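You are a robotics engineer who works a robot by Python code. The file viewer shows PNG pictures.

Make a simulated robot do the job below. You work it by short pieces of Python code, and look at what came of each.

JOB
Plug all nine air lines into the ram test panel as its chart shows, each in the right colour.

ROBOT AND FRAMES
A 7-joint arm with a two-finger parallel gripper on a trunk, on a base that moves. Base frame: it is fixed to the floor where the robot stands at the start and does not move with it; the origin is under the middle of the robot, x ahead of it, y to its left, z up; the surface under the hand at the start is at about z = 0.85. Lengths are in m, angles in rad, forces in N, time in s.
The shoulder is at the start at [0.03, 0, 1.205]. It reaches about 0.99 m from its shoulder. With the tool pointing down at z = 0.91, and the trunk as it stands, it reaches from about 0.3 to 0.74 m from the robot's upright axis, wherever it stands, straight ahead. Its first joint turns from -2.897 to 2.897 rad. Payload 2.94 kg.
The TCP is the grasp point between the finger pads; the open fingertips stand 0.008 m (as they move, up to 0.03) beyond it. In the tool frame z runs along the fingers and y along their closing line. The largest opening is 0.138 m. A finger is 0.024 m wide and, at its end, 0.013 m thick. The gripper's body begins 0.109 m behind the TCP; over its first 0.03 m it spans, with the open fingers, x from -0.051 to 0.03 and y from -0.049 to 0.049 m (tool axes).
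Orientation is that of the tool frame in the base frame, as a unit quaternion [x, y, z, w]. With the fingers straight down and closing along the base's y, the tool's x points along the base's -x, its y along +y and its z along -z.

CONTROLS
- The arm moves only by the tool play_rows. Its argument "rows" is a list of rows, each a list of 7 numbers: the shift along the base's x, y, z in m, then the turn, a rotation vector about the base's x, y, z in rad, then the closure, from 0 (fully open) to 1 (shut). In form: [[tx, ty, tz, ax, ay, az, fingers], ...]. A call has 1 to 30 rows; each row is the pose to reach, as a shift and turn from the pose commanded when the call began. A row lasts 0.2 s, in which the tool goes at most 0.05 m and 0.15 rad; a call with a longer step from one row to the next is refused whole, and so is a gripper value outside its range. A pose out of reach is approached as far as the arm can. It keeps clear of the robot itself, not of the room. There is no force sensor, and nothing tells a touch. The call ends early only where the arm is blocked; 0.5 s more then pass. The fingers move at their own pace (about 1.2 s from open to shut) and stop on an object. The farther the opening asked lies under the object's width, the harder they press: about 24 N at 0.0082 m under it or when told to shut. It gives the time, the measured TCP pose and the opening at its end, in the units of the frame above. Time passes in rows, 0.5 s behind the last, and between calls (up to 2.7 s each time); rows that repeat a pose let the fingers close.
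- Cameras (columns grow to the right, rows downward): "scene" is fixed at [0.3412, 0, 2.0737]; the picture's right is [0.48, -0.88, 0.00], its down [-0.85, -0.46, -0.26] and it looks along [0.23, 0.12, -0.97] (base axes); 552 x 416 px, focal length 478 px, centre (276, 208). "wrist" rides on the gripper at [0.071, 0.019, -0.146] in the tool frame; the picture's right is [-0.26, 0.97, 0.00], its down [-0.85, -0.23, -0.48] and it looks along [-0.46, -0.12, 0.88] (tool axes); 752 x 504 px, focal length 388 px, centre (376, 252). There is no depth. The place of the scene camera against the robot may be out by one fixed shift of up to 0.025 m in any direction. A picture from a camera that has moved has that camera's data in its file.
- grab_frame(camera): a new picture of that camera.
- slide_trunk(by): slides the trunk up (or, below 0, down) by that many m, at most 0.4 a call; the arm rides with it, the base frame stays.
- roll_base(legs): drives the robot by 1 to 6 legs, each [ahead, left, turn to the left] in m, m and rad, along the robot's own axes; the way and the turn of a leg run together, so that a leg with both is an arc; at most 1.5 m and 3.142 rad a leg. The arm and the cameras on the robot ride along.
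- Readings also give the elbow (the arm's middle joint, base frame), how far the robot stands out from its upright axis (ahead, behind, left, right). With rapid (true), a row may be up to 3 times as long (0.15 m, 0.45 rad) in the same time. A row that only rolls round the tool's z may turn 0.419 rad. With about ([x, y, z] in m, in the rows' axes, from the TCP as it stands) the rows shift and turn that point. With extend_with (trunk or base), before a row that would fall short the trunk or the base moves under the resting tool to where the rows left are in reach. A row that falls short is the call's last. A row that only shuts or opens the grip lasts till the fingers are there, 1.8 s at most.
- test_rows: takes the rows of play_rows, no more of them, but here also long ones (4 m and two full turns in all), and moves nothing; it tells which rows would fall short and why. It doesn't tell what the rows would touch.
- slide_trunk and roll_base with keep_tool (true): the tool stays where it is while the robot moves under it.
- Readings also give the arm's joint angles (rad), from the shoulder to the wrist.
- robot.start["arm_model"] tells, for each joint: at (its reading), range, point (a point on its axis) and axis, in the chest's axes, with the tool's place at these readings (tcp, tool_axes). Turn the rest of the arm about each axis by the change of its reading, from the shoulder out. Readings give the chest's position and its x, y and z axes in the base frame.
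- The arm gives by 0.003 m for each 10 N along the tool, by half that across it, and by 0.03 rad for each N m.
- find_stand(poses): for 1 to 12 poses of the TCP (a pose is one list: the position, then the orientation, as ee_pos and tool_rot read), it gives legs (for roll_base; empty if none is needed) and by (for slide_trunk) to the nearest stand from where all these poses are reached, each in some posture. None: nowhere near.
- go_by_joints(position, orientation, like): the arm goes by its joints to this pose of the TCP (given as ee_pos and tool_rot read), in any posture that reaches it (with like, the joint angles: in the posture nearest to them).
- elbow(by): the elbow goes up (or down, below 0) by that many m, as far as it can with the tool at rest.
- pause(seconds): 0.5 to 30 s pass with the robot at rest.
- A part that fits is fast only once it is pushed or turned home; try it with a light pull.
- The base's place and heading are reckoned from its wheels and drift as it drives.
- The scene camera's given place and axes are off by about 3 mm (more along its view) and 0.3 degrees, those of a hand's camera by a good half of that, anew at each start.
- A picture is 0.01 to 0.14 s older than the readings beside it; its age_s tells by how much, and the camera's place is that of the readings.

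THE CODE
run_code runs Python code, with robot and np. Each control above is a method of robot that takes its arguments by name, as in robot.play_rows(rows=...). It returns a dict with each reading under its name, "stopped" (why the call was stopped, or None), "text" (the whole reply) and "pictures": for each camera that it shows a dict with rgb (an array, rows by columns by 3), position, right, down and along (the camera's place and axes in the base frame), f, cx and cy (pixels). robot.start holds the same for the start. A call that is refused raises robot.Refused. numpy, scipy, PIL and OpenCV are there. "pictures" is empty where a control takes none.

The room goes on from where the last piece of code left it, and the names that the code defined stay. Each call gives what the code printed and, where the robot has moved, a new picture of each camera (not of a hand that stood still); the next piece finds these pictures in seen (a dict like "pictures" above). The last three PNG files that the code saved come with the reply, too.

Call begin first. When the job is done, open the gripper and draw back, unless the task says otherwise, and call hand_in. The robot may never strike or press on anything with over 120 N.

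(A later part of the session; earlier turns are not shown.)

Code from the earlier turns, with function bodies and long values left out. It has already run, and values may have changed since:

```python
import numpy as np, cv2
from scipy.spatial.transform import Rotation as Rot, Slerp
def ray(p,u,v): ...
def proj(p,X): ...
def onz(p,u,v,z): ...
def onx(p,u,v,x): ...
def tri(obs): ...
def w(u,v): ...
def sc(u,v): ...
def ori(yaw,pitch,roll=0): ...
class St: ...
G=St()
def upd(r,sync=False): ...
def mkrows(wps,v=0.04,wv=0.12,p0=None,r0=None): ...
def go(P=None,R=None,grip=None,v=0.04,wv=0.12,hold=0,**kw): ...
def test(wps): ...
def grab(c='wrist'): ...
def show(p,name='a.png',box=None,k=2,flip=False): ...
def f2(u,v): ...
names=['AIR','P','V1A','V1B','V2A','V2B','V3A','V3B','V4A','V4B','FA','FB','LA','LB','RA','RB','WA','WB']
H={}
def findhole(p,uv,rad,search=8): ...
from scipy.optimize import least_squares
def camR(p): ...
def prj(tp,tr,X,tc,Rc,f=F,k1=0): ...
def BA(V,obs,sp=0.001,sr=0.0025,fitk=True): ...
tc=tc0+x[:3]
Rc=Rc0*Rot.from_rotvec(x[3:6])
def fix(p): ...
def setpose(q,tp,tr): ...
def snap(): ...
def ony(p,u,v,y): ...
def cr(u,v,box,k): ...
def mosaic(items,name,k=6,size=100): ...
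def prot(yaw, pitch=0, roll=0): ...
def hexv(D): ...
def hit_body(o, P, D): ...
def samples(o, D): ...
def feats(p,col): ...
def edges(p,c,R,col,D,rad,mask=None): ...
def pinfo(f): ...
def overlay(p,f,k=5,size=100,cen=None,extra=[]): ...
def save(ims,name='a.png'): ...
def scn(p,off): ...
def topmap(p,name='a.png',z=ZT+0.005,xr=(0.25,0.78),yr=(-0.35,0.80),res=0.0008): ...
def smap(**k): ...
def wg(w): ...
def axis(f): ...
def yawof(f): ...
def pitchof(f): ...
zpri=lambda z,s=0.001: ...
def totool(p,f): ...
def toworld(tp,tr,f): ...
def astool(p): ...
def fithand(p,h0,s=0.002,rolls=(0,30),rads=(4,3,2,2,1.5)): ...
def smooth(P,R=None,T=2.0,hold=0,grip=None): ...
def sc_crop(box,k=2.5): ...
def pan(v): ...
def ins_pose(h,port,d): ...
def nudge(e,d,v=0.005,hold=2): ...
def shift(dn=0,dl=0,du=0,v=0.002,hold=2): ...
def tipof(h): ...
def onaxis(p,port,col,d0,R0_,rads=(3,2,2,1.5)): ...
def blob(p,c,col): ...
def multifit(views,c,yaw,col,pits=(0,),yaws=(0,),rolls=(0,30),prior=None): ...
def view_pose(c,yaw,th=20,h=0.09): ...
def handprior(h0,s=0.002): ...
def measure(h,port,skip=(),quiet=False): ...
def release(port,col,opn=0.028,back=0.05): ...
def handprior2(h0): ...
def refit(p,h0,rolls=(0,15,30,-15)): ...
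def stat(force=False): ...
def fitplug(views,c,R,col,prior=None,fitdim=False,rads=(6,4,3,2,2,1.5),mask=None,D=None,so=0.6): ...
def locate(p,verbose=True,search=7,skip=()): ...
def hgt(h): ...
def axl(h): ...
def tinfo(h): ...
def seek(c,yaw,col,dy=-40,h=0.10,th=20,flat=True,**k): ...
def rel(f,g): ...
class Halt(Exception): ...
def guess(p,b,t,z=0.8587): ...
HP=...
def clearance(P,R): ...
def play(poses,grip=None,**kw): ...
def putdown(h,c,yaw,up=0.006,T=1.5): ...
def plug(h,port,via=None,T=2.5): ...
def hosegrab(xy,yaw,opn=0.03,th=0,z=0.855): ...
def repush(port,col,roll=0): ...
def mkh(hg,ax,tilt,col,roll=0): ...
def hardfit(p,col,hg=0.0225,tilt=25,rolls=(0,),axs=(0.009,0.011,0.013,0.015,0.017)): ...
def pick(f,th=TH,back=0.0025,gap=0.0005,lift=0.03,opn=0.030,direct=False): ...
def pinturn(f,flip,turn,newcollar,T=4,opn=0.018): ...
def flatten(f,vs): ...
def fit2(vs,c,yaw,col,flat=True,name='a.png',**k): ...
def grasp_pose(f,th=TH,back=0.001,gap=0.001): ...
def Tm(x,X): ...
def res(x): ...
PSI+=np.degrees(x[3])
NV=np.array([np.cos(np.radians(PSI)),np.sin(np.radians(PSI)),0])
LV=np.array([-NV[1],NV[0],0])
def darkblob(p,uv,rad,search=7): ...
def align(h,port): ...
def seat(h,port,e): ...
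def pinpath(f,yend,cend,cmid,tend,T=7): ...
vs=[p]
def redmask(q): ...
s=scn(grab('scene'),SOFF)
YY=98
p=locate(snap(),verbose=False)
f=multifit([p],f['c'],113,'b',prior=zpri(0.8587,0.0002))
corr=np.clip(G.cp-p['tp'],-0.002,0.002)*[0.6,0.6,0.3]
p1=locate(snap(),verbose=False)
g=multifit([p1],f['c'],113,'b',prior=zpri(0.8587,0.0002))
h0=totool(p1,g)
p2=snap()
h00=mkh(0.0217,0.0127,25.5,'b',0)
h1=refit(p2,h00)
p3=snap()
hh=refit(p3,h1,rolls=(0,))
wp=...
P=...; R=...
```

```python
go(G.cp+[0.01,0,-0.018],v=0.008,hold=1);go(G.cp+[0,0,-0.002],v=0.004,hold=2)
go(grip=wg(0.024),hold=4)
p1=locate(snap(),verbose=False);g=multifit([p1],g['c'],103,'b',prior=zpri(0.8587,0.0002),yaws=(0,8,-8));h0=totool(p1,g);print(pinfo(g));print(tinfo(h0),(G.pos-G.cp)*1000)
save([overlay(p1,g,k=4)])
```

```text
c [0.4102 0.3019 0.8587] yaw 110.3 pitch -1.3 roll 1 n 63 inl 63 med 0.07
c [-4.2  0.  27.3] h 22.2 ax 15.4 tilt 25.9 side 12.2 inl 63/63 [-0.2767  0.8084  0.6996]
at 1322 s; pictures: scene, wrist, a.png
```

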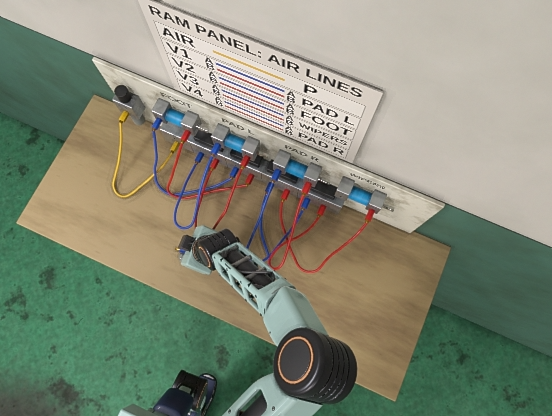

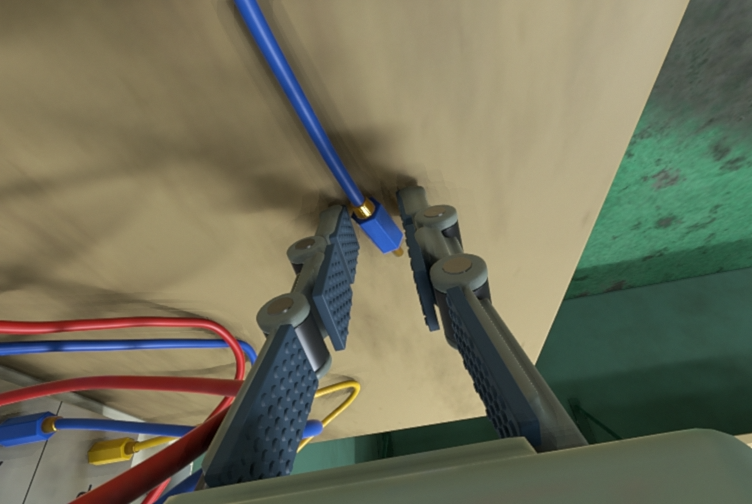

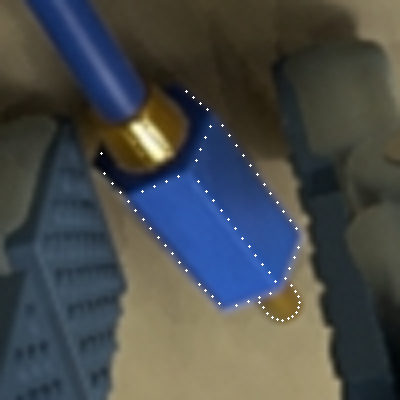

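```python
go(G.cp+[0,0,0.002],hold=1)
P,R=grasp_pose(g,25,0.0025,0.0005);go(P+[0,0,0.002],R,v=0.003,wv=0.05,hold=2)
hh=pick(g,direct=True,opn=0.024,lift=0.015)
```

```text
open c [-1.7 -0.1 25.9] h 22.9 ax 12.3 tilt 24.5 side 0.6 inl 65/67 nh 0 dz 0.1
shut c [-1.8  0.4 25.7] h 22.7 ax 12.3 tilt 24.4 side 0.6 inl 42/45 w 0.0158
lift c [-1.8  0.4 25.7] h 22.6 ax 12.4 tilt 24.6 side 0.7 inl 43/45 w 0.0158
at 1327 s; pictures: scene, wrist, a.png
```

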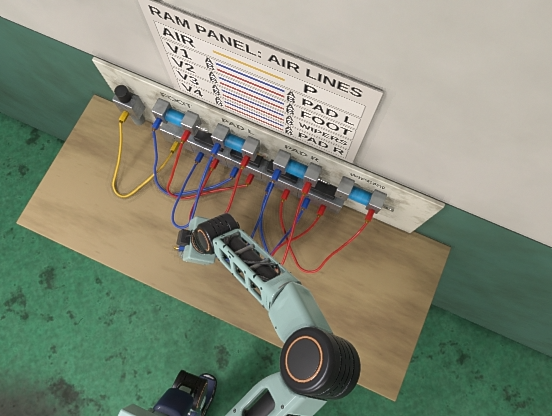

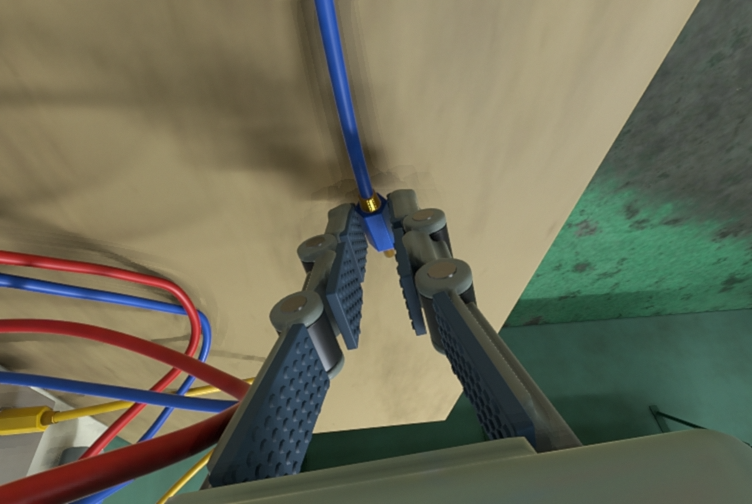

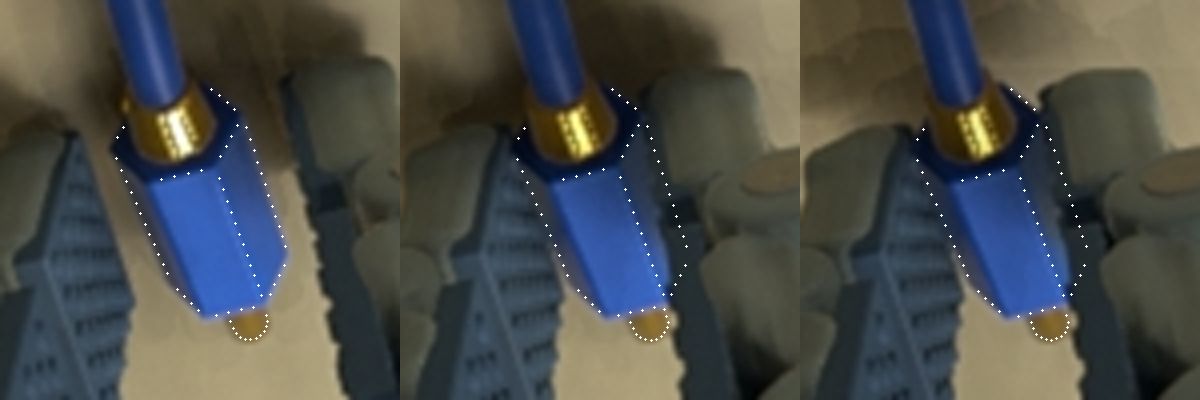

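```python
smooth([0.39,0.285,0.915],ori(90,25),T=2)
smooth([0.395,0.27,1.02],ori(70,25),T=2.5)
smooth([0.43,0.22,1.12],ori(35,25),T=3,hold=2)
p3=snap();h2=refit(p3,hh);print(tinfo(h2),G.last['gripper_width']);save([overlay(h2['q'],h2,k=4)])
```

```text
c [-1.8  0.4 25.7] h 22.5 ax 12.5 tilt 24.8 side 0.8 inl 42/43 0.0158
at 1336 s; pictures: scene, wrist, a.png
```

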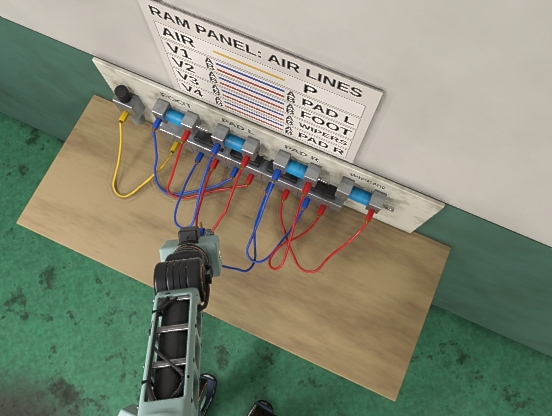

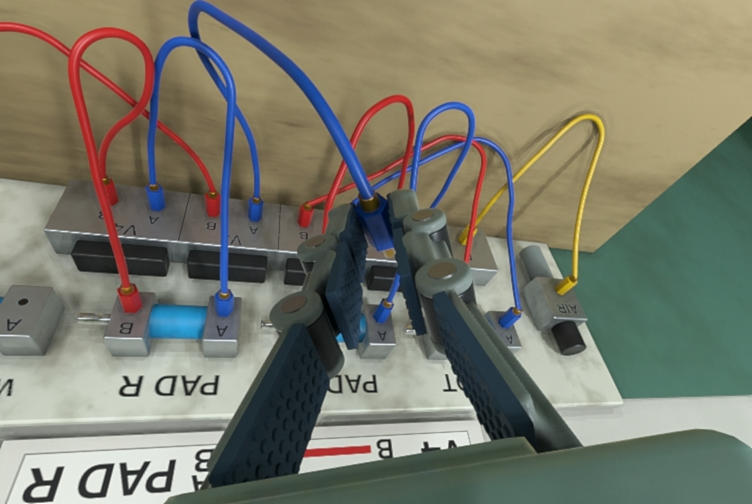

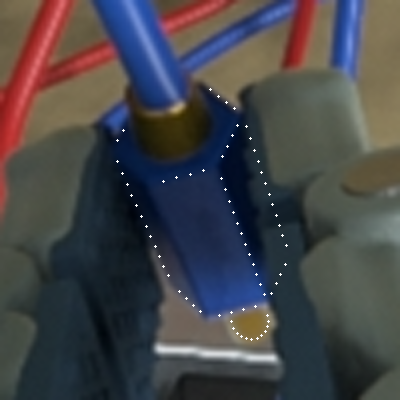

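```python
hh=h2
smooth([0.44,0.12,1.13],ori(10,25),T=2.5)
smooth([0.47,0.01,1.10],ori(4,25),T=2.5,hold=2)
p3=snap();h2=refit(p3,hh);print(tinfo(h2),G.last['gripper_width']);show(p3,'a.png',k=1.5)
```

```text
c [-1.8  0.4 25.9] h 22.9 ax 12.1 tilt 24.0 side 1.1 inl 44/49 0.0158
at 1342 s; pictures: scene, wrist, a.png
```

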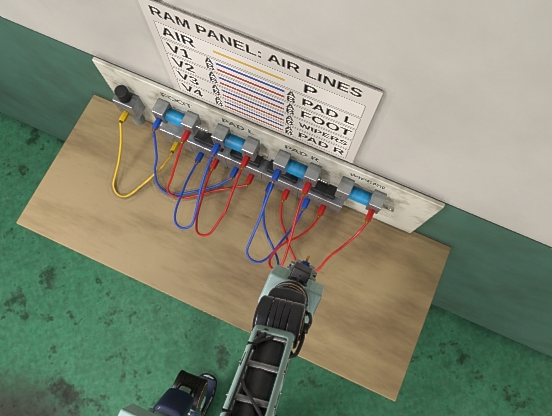

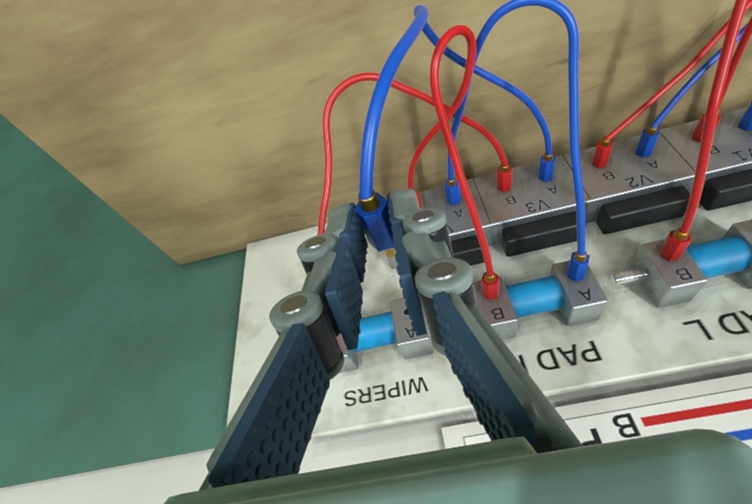

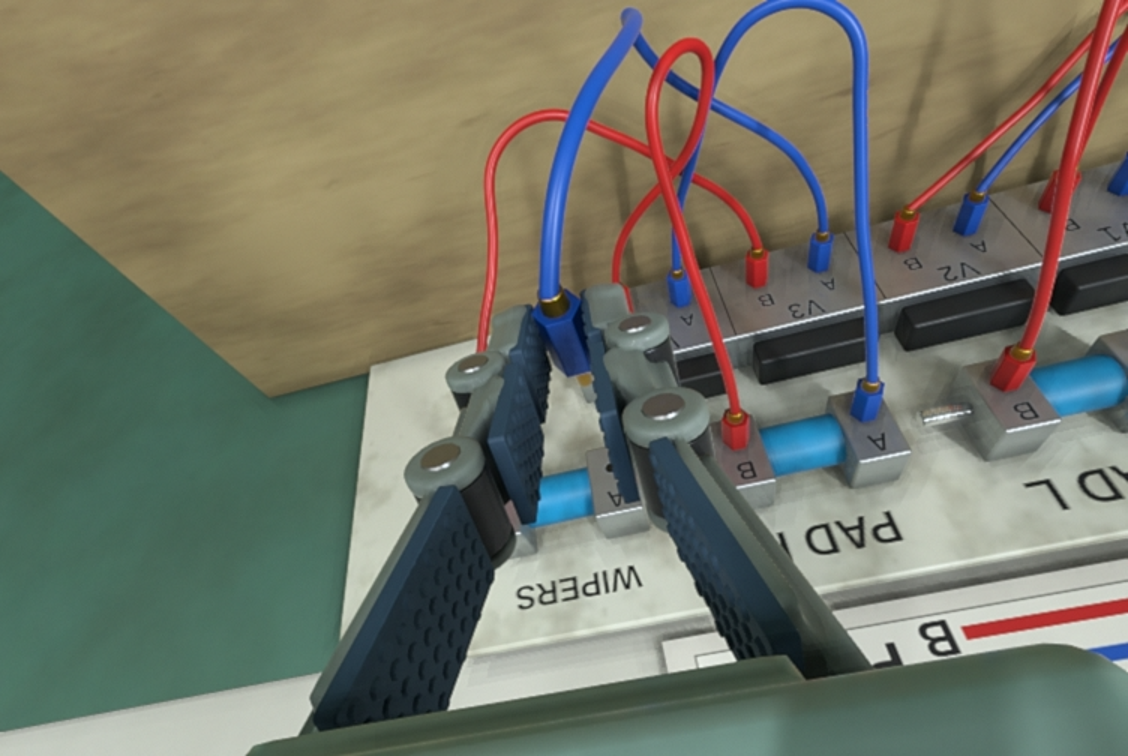

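```python
P,R=ins_pose(hh,'WA',-0.035)
smooth(P+[0,0,0.005],R,T=3,hold=2)
p3=locate(snap());h2=refit(p3,hh);print(tinfo(h2),G.last['gripper_width'],(G.pos-G.cp)*1000);show(p3,'a.png',k=1.5)
```

```text
c [-1.8  0.4 25.9] h 22.9 ax 12.3 tilt 24.4 side 1.0 inl 41/48 0.0158 [0.1532 0.1958 1.0763]
at 1346 s; pictures: scene, wrist, a.png
```

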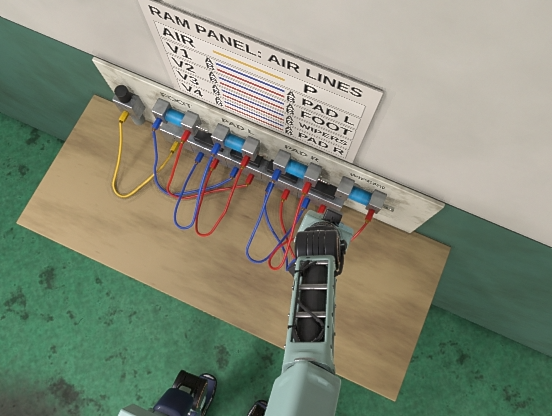

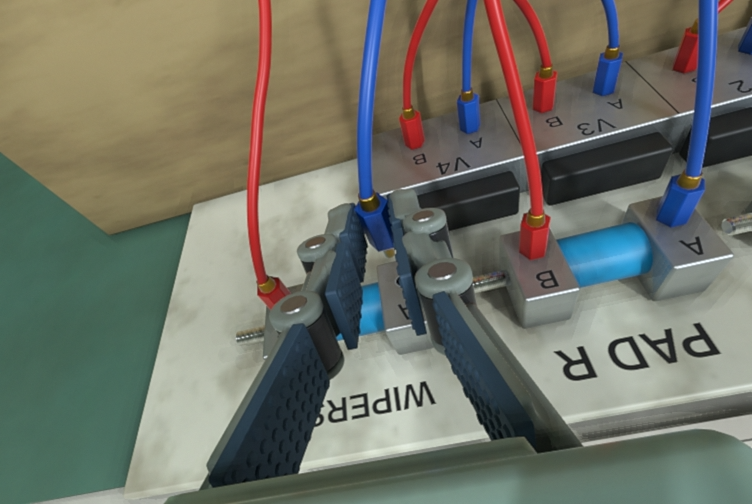

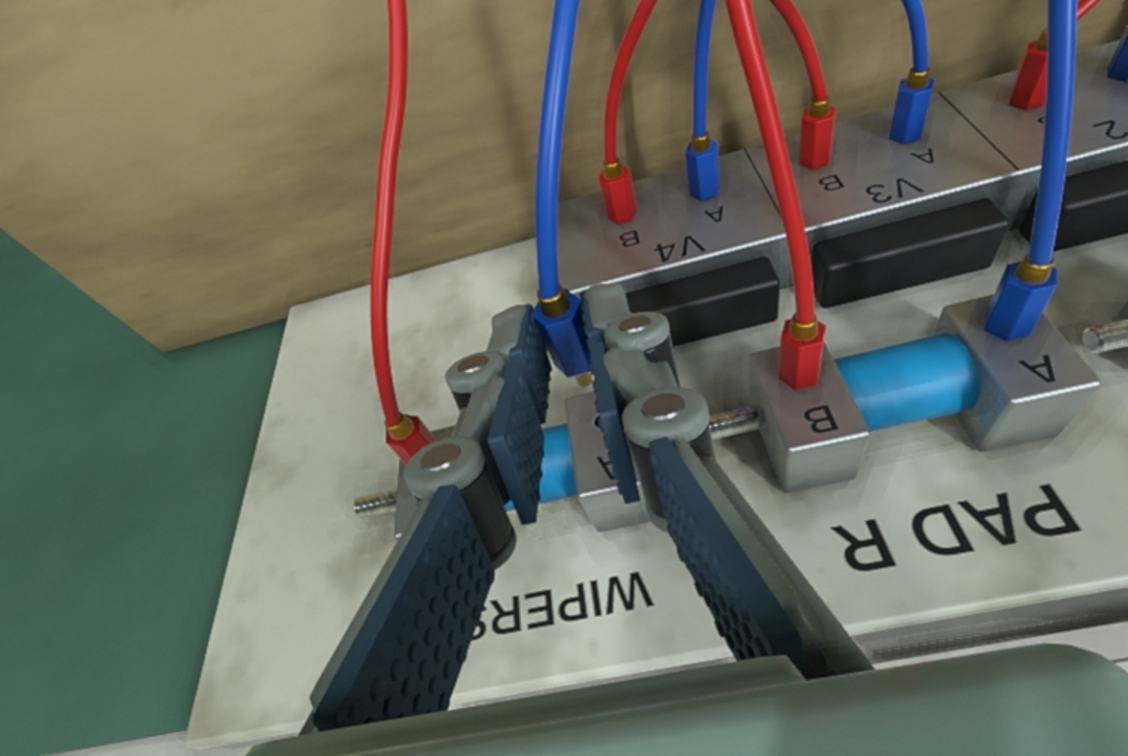

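```python
hh=h2
hh,e=align(hh,'WA');save(G.ims)
```

```text
WA: tip [-13.1   1.3  -1.4] yaw 0.2 pitch -0.1 nh 0 lag [-0.7 -0.1  1.9]
refit c [-1.8  0.4 25.8] h 22.9 ax 12.1 tilt 23.9 side 1.0 inl 45/50 w 0.0158
hole shift mm [0.1 0.6 0. ]
  -> [-12.8   1.9  -0.2]
WA: tip [-3.7  0.5 -0.2] yaw 0.0 pitch 0.5 nh 0 lag [0.1 0.5 1.7]
at 1349 s; pictures: scene, wrist, a.png
```

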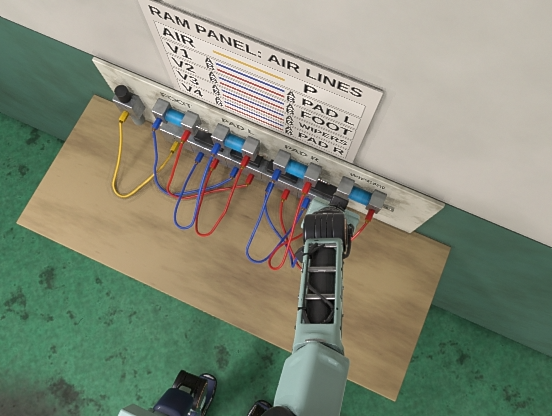

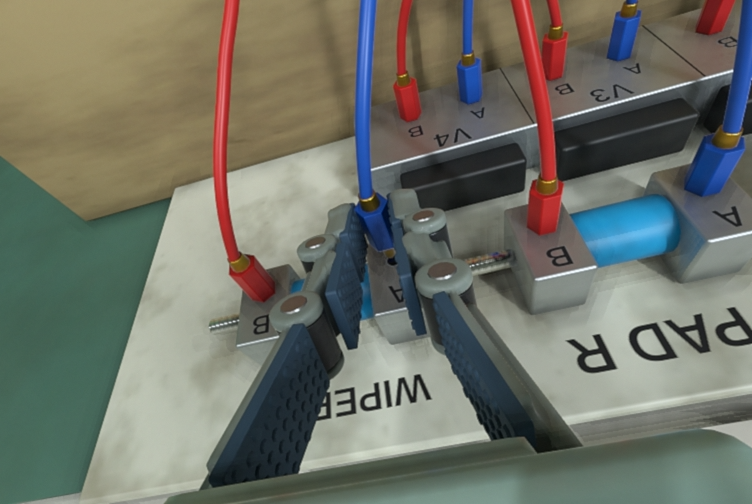

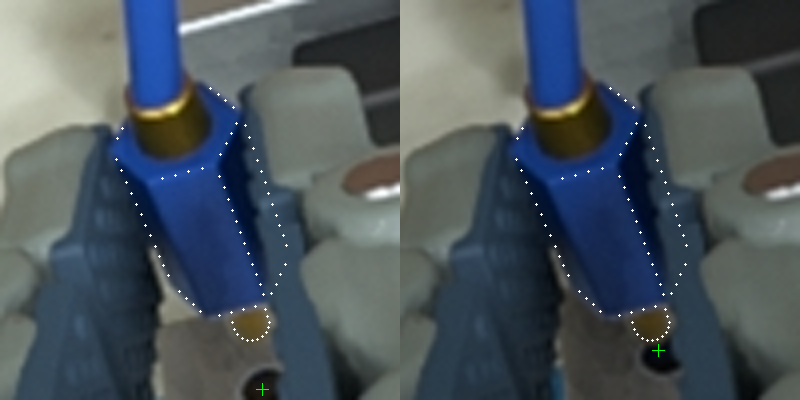

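```python
e=np.array([-0.004,0,-0.0006])
if seat(hh,'WA',e): release('WA','b')
```

```text
WA: tip [2.9 1.4 0.7] yaw 0.0 pitch 0.4 nh 0 lag [1.4 0.2 0.4]
WA: tip [ 9.9  1.3 -0.3] yaw 0.0 pitch -0.4 nh 0 lag [ 5.7  1.6 -0.5]
WA: tip [14.   0.8  0.5] yaw 0.0 pitch -0.5 nh 0 lag [ 5.2 -0.1  0.4]
WA: tip [14.1  0.9  0.1] yaw 0.1 pitch -0.6 nh 0 lag [ 7.  -0.2  0.8]
WA: tip [15.4  2.   0.8] yaw 0.1 pitch 0.5 nh 0 lag [-3.2 -0.3  0. ]
WA body centre from face -12.0 (flush = -13) inl 31 nh 0
at 1359 s; pictures: scene, wrist, a.png
```

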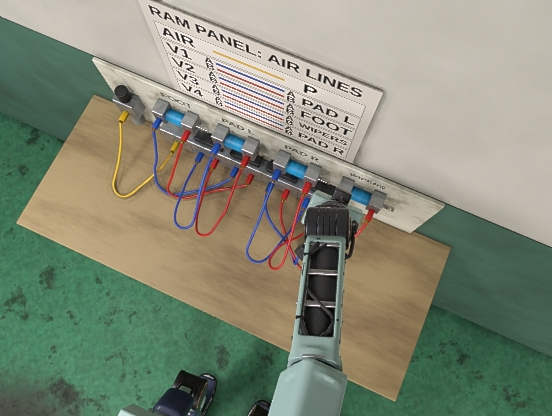

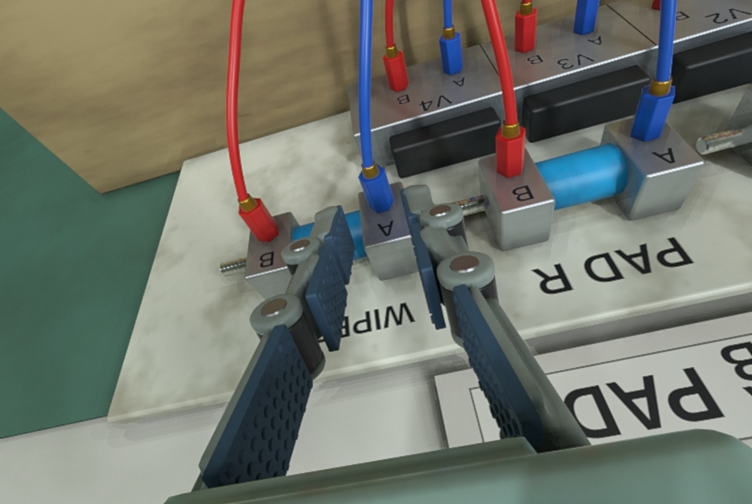

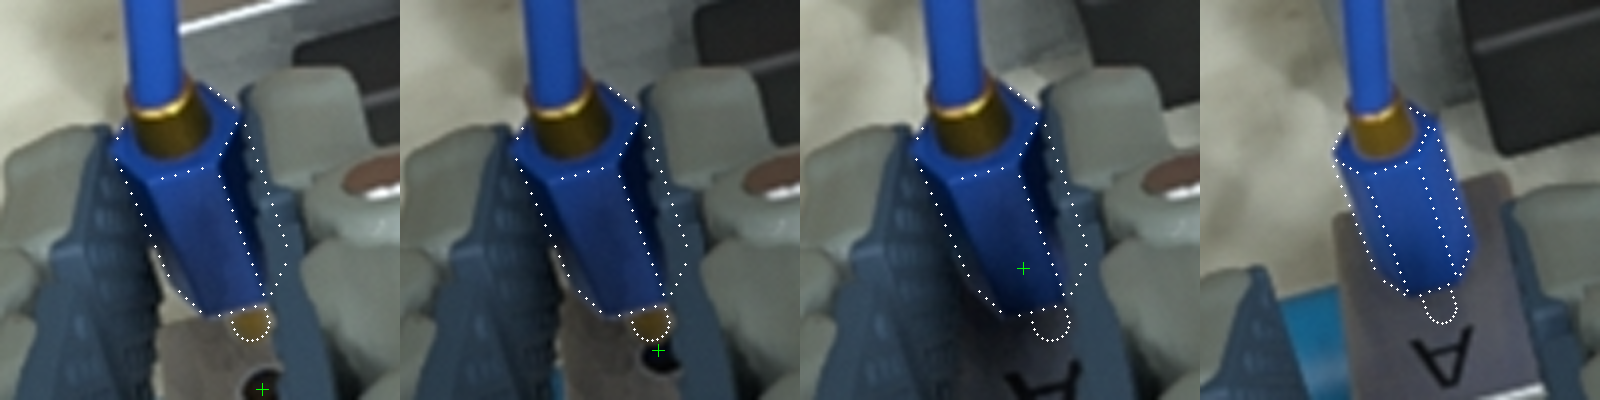

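```python
def check(port,col,roll=0):
    R=ori(PSI,25);cP=H[port]-0.013*NV;P=cP-0.005*NV-R.apply([0,0,0.021])
    go(P+R.apply([0,0,-0.05]),R,grip=wg(0.028),hold=2)
    p=snap();f0=max([onaxis(p,port,col,-0.0133,prot(PSI,0,roll+r_)) for r_ in(0,30)],key=lambda t:t[0]['inl']);print(port,'before',round(f0[1]*1000,1),f0[0]['inl'])
    go(P+[0.0,0,-0.0004],R,v=0.01,hold=3);po=snap();go(grip=1,hold=3);w=G.last['gripper_width']
    if not 0.012<w<0.018: raise Halt('width %f'%w)
    a=lambda:(G.pos-H[port])@NV*1000
    out=[a()];pa=snap()
    shift(dn=0.009,v=0.003,hold=2);out.append(a());shift(dn=-0.009,v=0.004,hold=2);out.append(a());pb=snap()
    shift(dn=-0.003,v=0.002,hold=2);out.append(a());shift(dn=0.003,v=0.002,hold=2);out.append(a());pc=snap()
    shift(dn=0.007,v=0.003,hold=2);out.append(a());shift(dn=-0.007,v=0.004,hold=2);out.append(a())
    print(' rest,push,rest,pull,rest,push,rest',np.round(np.array(out)-out[0],1),'w',w)
    go(grip=wg(0.028),hold=3);pe=snap()
    ps=mkrows([(G.cp+G.cr.apply([0,0,-0.05]),G.cr)],0.015);play(ps+[ps[-1]]*2)
    p=snap();f1=onaxis(p,port,col,-0.0135,f0[0]['R']);print(' after',round(f1[1]*1000,1),f1[0]['inl'])
    return [cv2.resize(q['rgb'][170:310,320:440],None,fx=3,fy=3,interpolation=cv2.INTER_CUBIC) for q in (po,pe)]
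go(G.cp+[-0.01,0,0.02]);go(G.cp+[0.004,-0.076,0])
ims=check('WB','r');save(ims)
```

```text
WB before -12.8 20
 rest,push,rest,pull,rest,push,rest [0.  0.3 0.4 0.2 0.3 0.6 0.4] w 0.0142
 after -10.6 30
at 1373 s; pictures: scene, wrist, a.png
```

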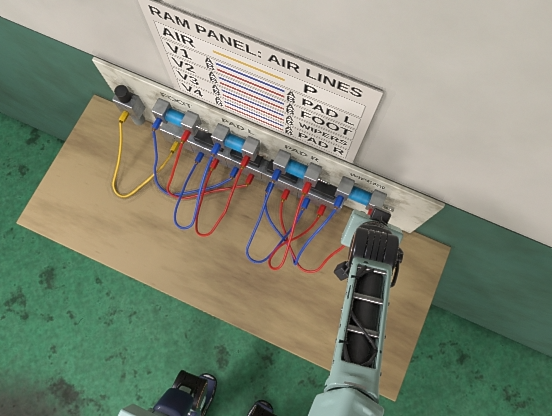

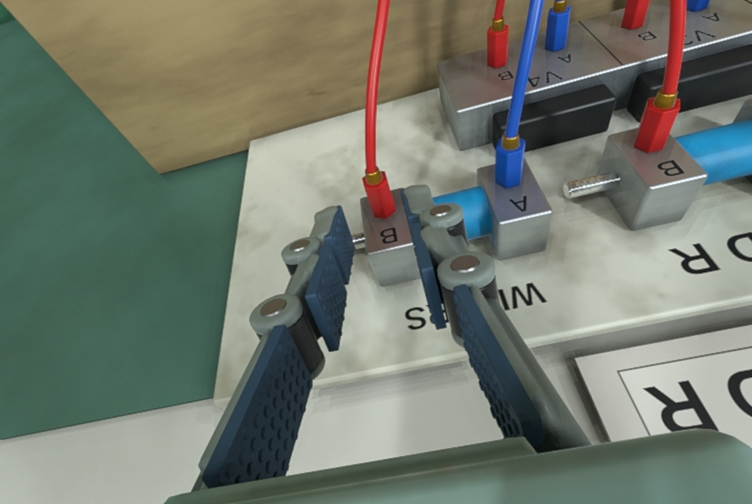

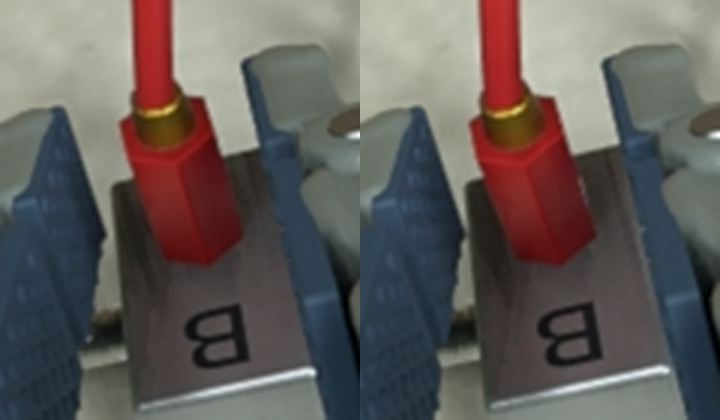

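```python
ims2=check('WB','r');save(ims+ims2)
```

```text
WB before -12.5 60
 rest,push,rest,pull,rest,push,rest [ 0.   0.4  0.  -0.2 -0.1  0.3  0.1] w 0.0139
 after -13.3 17
at 1385 s; pictures: scene, wrist, a.png
```

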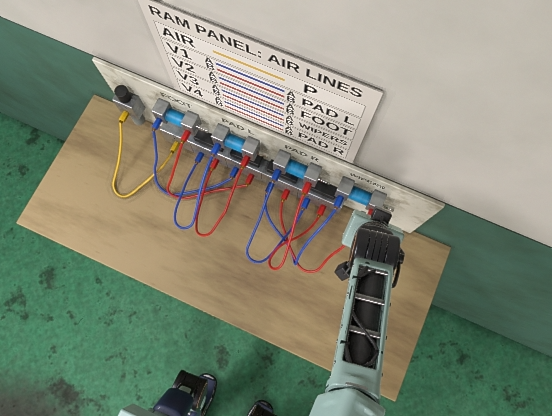

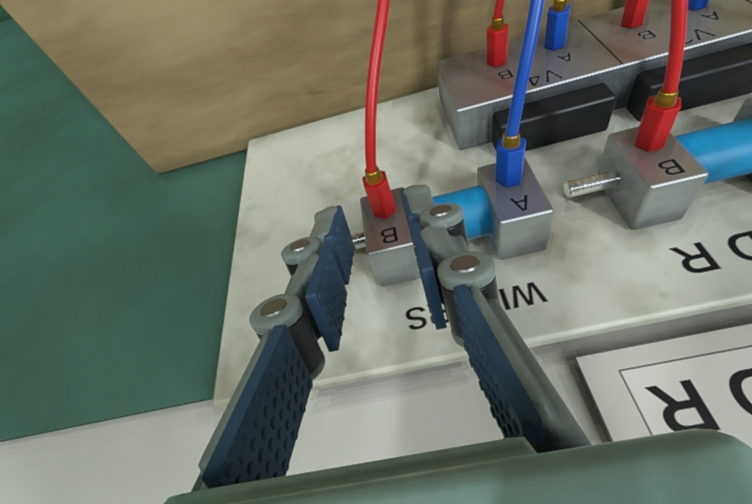

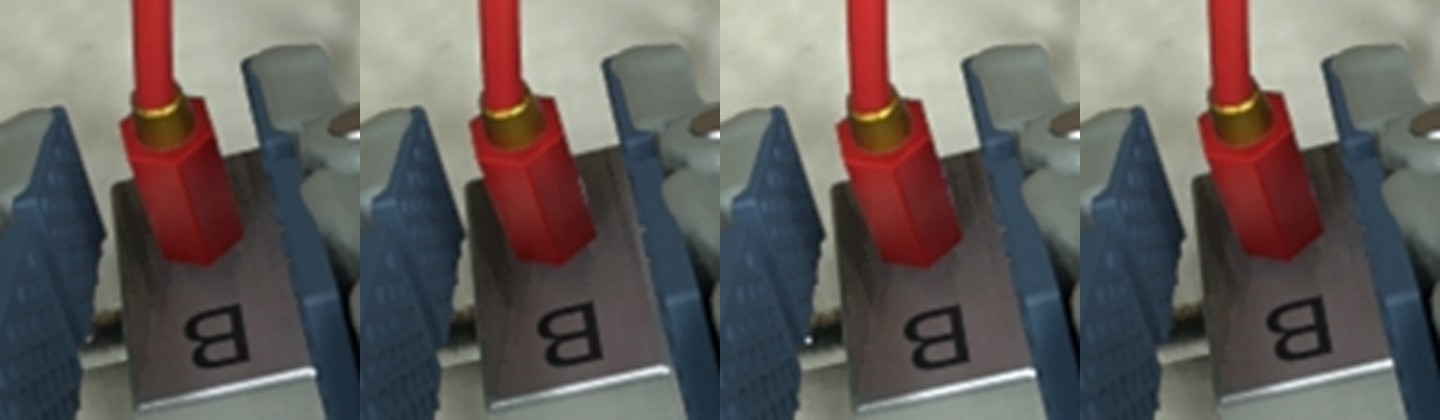

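```python
def above(port):
    R=ori(PSI,25);P=H[port]-0.018*NV-R.apply([0,0,0.021+0.05])
    go(G.cp+[-0.008,0,0.02]);go(P+[-0.008,0,0.02],R)
IM={}
for port,col in (('WA','b'),('RB','r'),('RA','b')):
    above(port);IM[port]=check(port,col)
save(IM['WA']+IM['RA'],'a.png');save(IM['RB']+ims2,'b.png')
```

```text
WA before -13.0 64
 rest,push,rest,pull,rest,push,rest [ 0.   0.3  0.1 -0.   0.1  0.4  0.1] w 0.0162
 after -10.9 17
RB before -14.2 50
 rest,push,rest,pull,rest,push,rest [ 0.  -1.  -1.4 -0.5 -0.4  0.7  0.4] w 0.0161
 after -13.3 39
RA before -12.4 20
 rest,push,rest,pull,rest,push,rest [ 0.   0.1 -0.4 -1.6 -1.5 -1.5 -1.7] w 0.0162
 after -14.1 23
at 1429 s; pictures: scene, wrist, a.png, b.png
```

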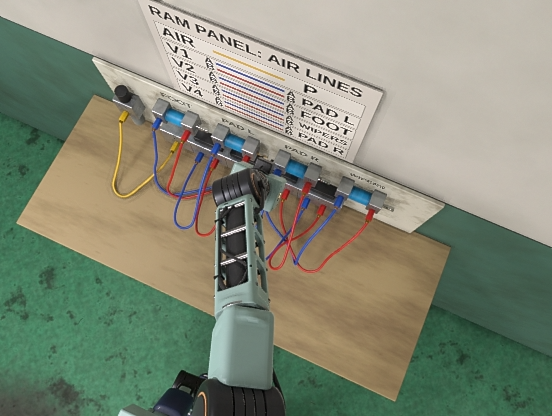

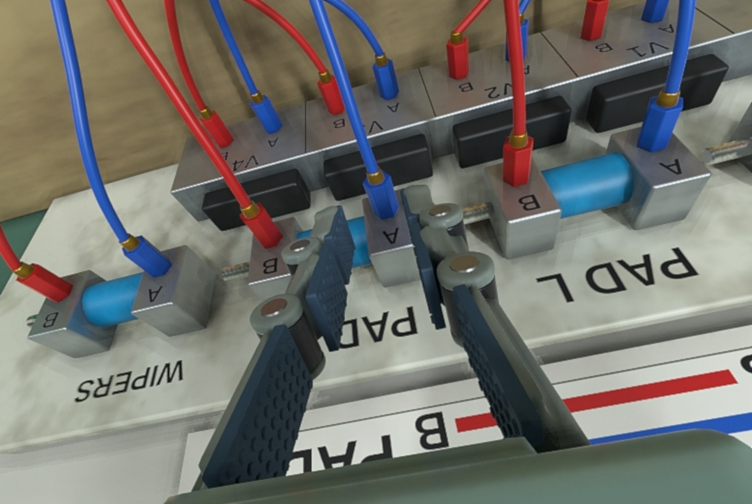

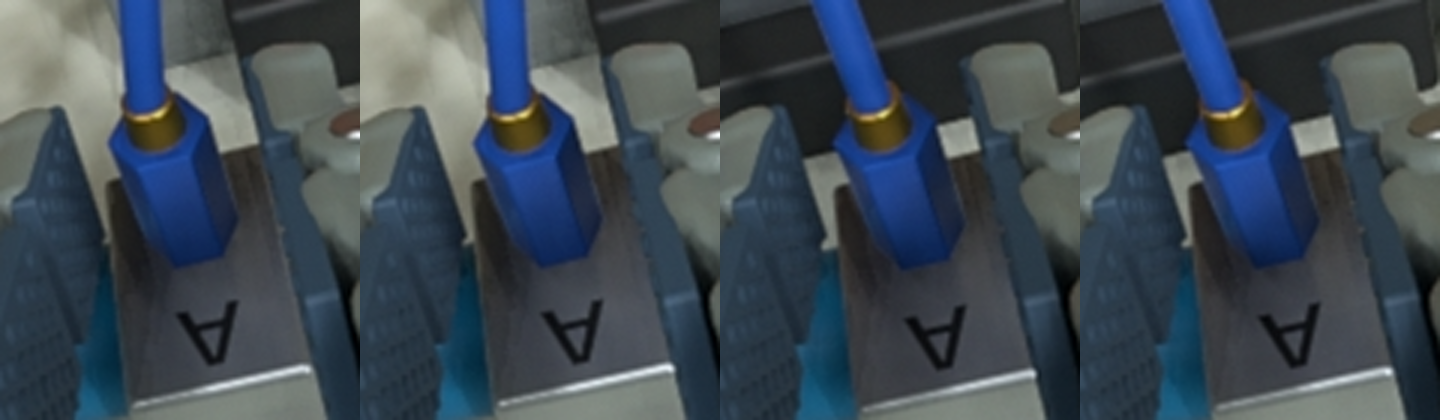

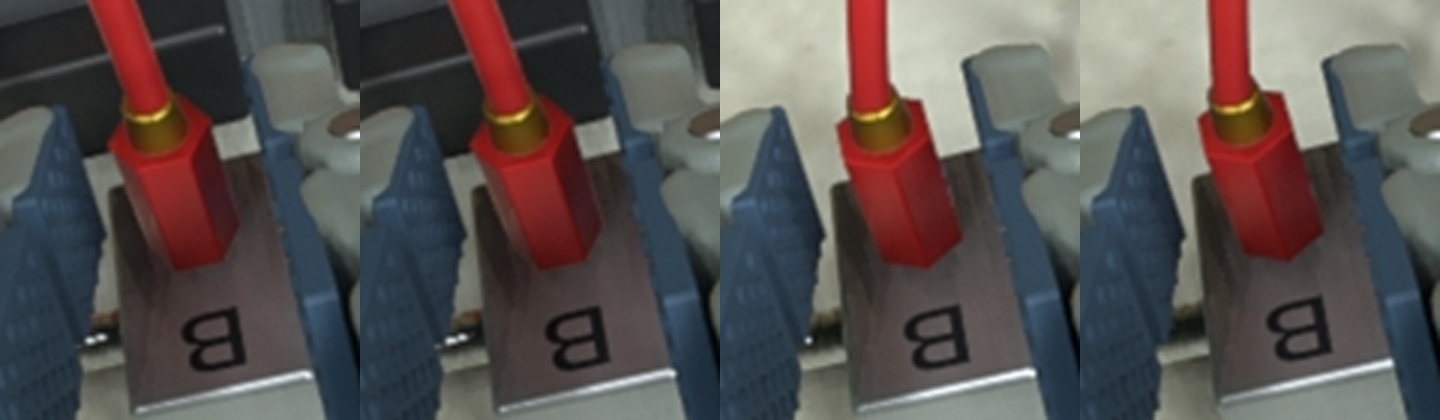

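```python
for port,col in (('LB','r'),('LA','b')):
    above(port);IM[port]=check(port,col)
save(IM['LB']+IM['LA'],'a.png')
R=ori(PSI,25)
for port in ('FB','FA','AIR'):
    print(port);test([(G.cp+[-0.01,0,0.03],R),(H[port]-0.018*NV-R.apply([0,0,0.09]),R),(H[port]-0.008*NV-R.apply([0,0,0.021]),R)])
```

```text
LB before -13.2 17
 rest,push,rest,pull,rest,push,rest [ 0.   0.4  0.1 -0.1 -0.1  0.3  0.1] w 0.0161
 after -11.6 18
LA before -13.6 22
 rest,push,rest,pull,rest,push,rest [ 0.   0.5  0.1 -0.2 -0.1  0.3  0. ] w 0.0158
 after -13.4 21
FB
every row is in reach
FA
every row is in reach
AIR
would fall short: row 3 (row 3: the arm is stretched; short by 0.048 m and 0.0 rad; no clear posture reaches the last pose from here; it does with the base 0.1 m ahead and 0.0 to the left; it does with the tool turned by [0.471, 0.035, 0.227] rad about the base axes; with extend_with the robot looks for a place from which the rows are in reach)
at 1458 s; pictures: scene, wrist, a.png
```

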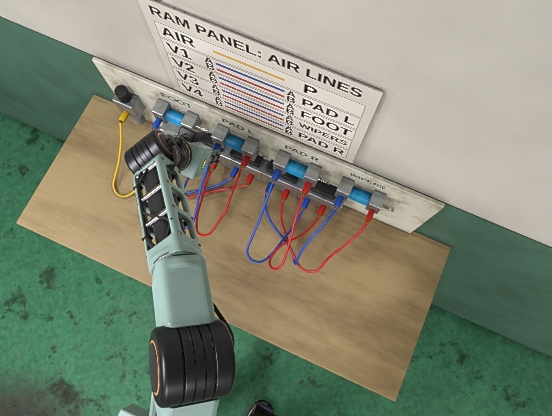

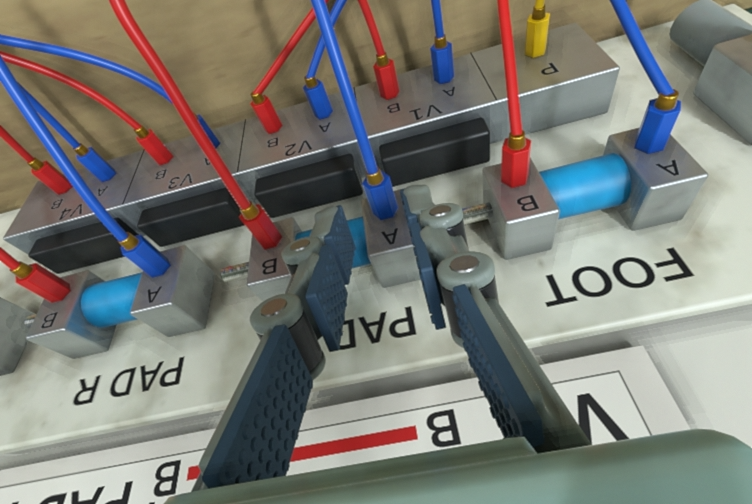

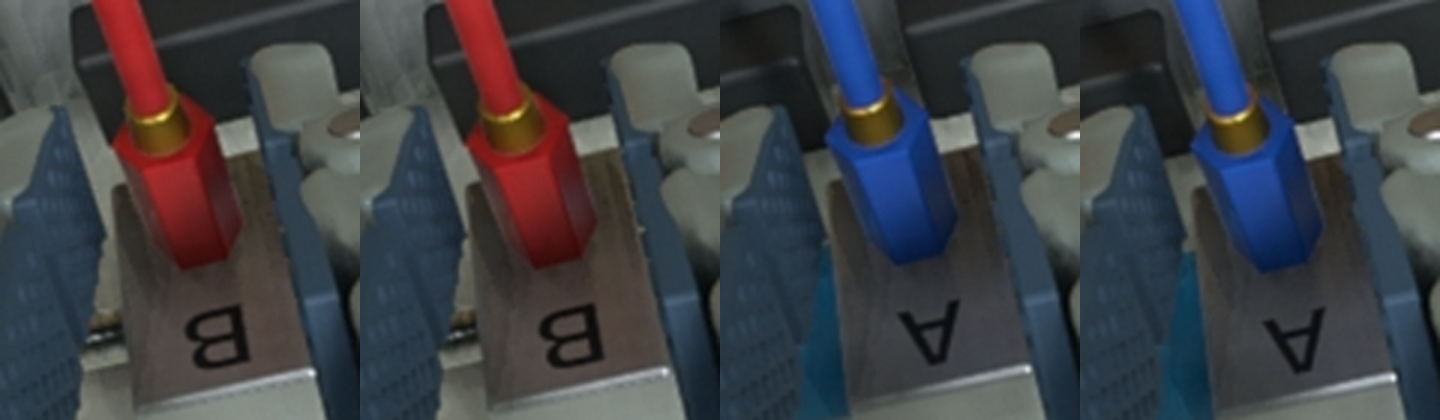

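```python
for port,col in (('FB','r'),('FA','b')):
    above(port);IM[port]=check(port,col)
save(IM['FB']+IM['FA'],'a.png');stat(True)
```

```text
FB before -12.0 25
 rest,push,rest,pull,rest,push,rest [ 0.   0.3  0.1 -0.   0.   0.3  0.1] w 0.0158
 after -12.1 48
FA before -12.4 24
 rest,push,rest,pull,rest,push,rest [ 0.   0.2 -0.  -0.1 -0.1  0.2 -0. ] w 0.016
 after -12.1 40
pos [0.5902 0.4733 1.0909] err mm [0.2 0.9 0.6] rot err 0.3 w 0.028 q [-0.375, 0.925, 0.627, 1.054, -0.901, 1.063, 1.086]
at 1486 s; pictures: scene, wrist, a.png
```

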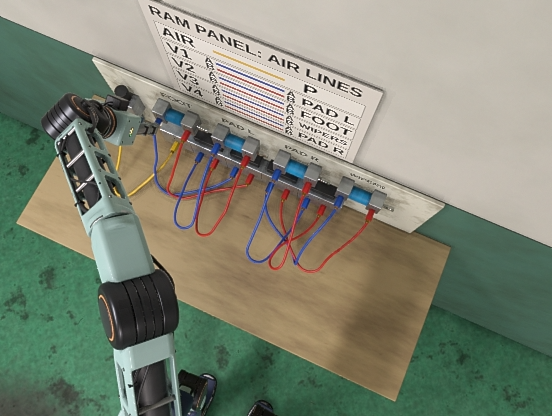

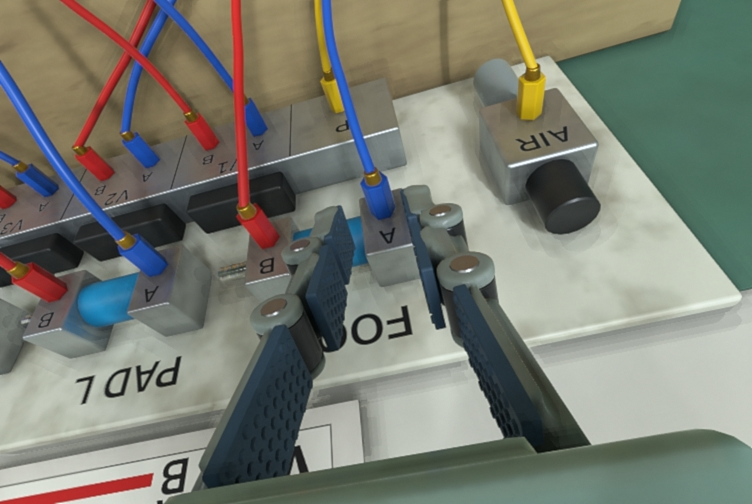

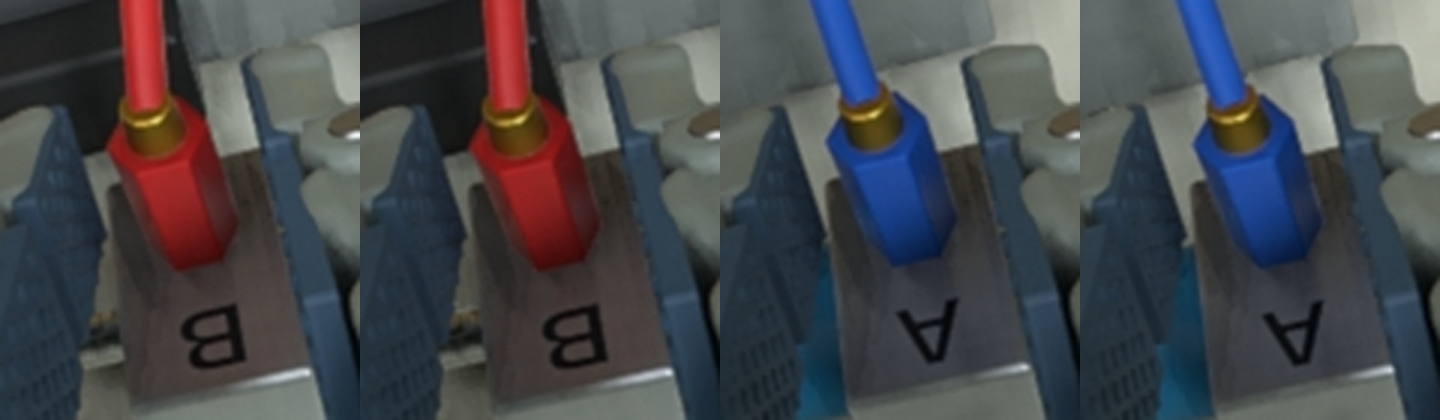

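```python
go(G.cp+[-0.02,0,0.02])
VS=[]
for l_,yy in ((0.50,25),(0.44,4),(0.36,4),(0.28,4),(0.21,4),(0.13,4),(0.05,4),(-0.03,20)):
    c_=H['V2A']+(l_-H['V2A'][1])*LV;P=c_-0.075*NV;P[2]=1.085
    go(P,ori(yy,8),hold=3);VS.append(snap())
save([VS[0]['rgb'],VS[1]['rgb']],'a.png');save([VS[3]['rgb'],VS[5]['rgb']],'b.png')
```

```text
(views, c, R, col, prior=None, fitdim=False, rads=(6, 4, 3, 2, 2, 1.5), mask=None, D=None, so=0.6)
pos [0.5869 0.126  1.0888] err mm [-2.3  1.2  3.8] rot err 0.2 w 0.028 q [0.456, 0.721, 0.852, 1.501, -0.641, 1.059, 0.534]
at 1497 s; pictures: scene, wrist, a.png, b.png
```

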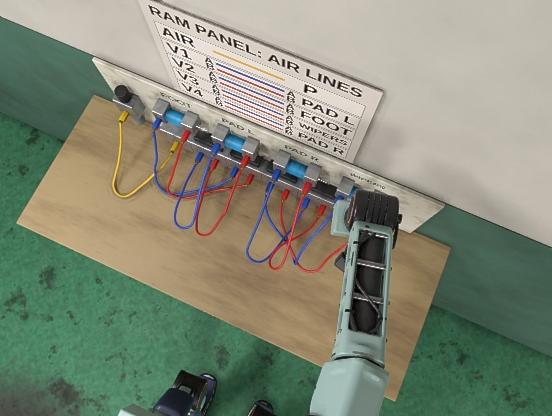

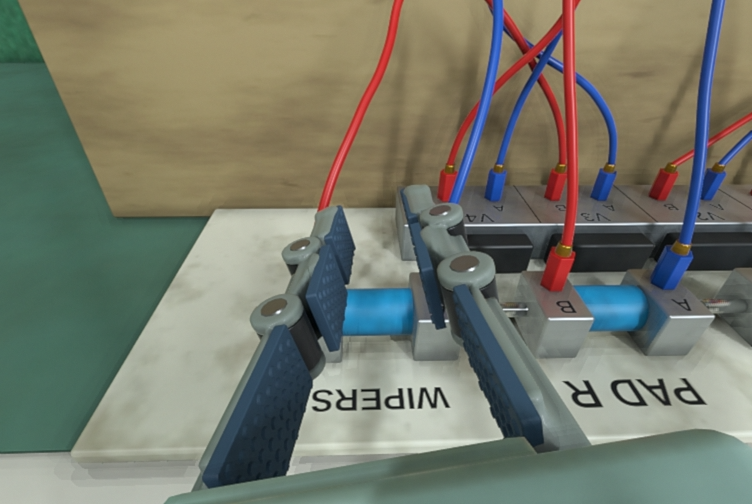

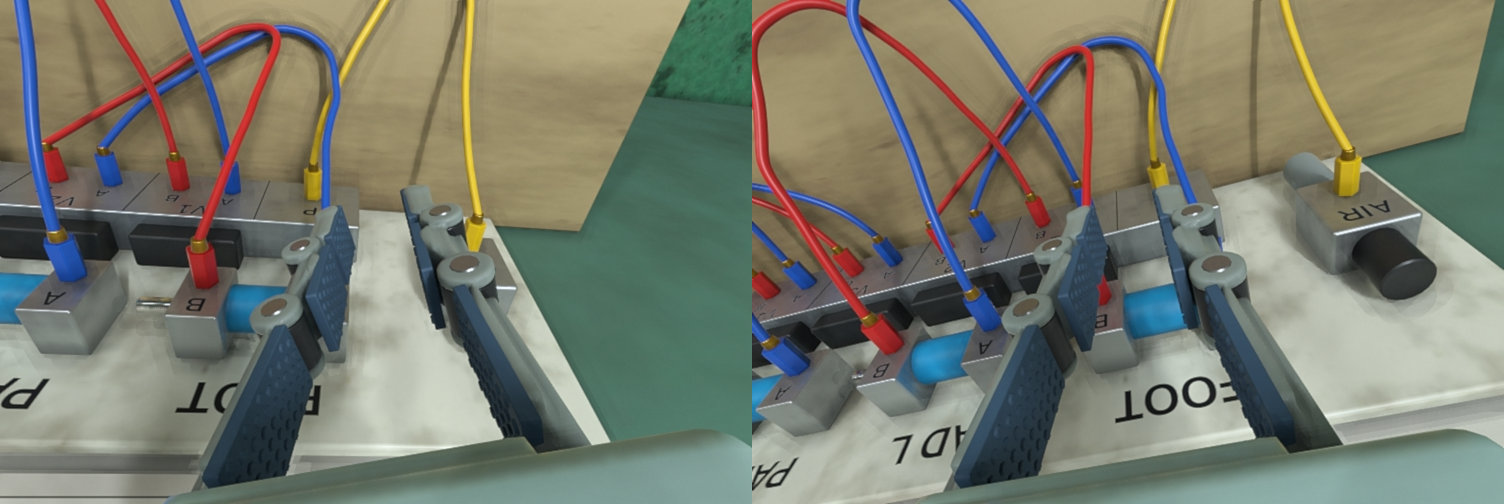

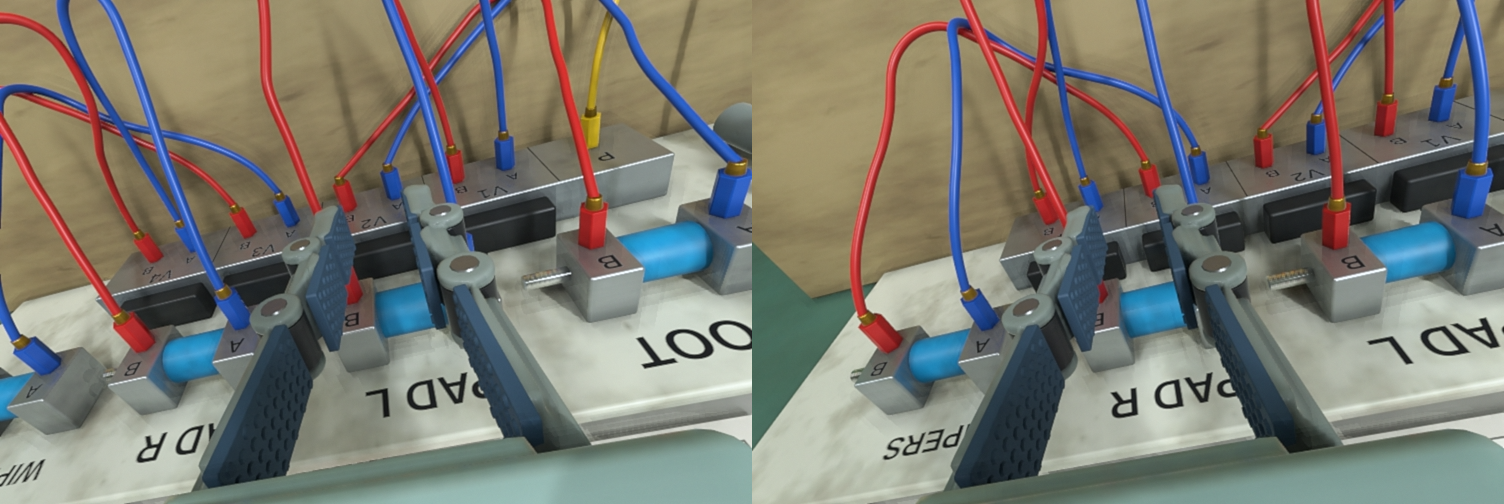

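```python
COL={n:('y' if n in('AIR','P') else 'b' if n.endswith('A') else 'r') for n in names}
obs=[]
for i,p in enumerate(VS):
    for n in names:
        c0=H[n]-0.013*NV;d=c0-p['position'];z=d@p['along'];uv=proj(p,c0)
        if z<0.05 or not(25<uv[0]<727 and 25<uv[1]<420): continue
        u=d/np.linalg.norm(d)
        pr=lambda c,R_:np.r_[(c-c0)@u/0.0001,pan(R_.apply([1,0,0]))[1:]/0.01]
        best=None
        for ro in (0,20,40):
            try: g=fitplug([p],c0,prot(PSI,0,ro),COL[n],prior=pr,rads=(5,3,2,1.5))
            except Exception as ex: continue
            if best is None or g['inl']>best['inl']: best=g
        if best is not None and best['inl']>=40 and np.linalg.norm(best['c']-c0)<0.005: obs.append((i,n,proj(p,best['c']),best['inl']))
print(len(obs))
known=['FA','FB','LA','LB','RA','RB','WA','WB'];idx={n:k for k,n in enumerate(names)}
def res(x):
    d=x[:18];cam=x[18:].reshape(-1,6);r=[]
    for i,n,uv,_ in obs:
        p=VS[i];r.append((prj(p['tp']+cam[i,:3],Rot.from_rotvec(cam[i,3:])*p['tr'],(H[n]+(d[idx[n]]-0.013)*NV)[None],tc,Rc)[0]-uv)/0.4)
    return np.r_[np.concatenate(r),(cam[:,:3]/0.0015).ravel(),(cam[:,3:]/0.002).ravel(),[d[idx[n]]/(0.0003 if n in known else 0.005) for n in names]]
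o=least_squares(res,np.zeros(18+6*len(VS)),x_scale=0.001,loss='soft_l1')
for n in names: print(n,round(o.x[idx[n]]*1000,1),sum(1 for q in obs if q[1]==n))
print('rms px',np.sqrt(np.mean(o.fun[:2*len(obs)]**2))*0.4)
```

```text
80
AIR 0.2 2
P 0.1 5
V1A -0.3 4
V1B -0.1 6
V2A 0.1 7
V2B 0.1 6
V3A -0.1 7
V3B -0.1 6
V4A -0.2 6
V4B 0.1 4
FA 0.0 2
FB 0.2 3
LA -0.3 4
LB 0.0 3
RA -0.1 5
RB -0.0 4
WA 0.2 3
WB 0.2 3
rms px 0.24334318282029022
at 1497 s; pictures: none, as the robot has not moved
```

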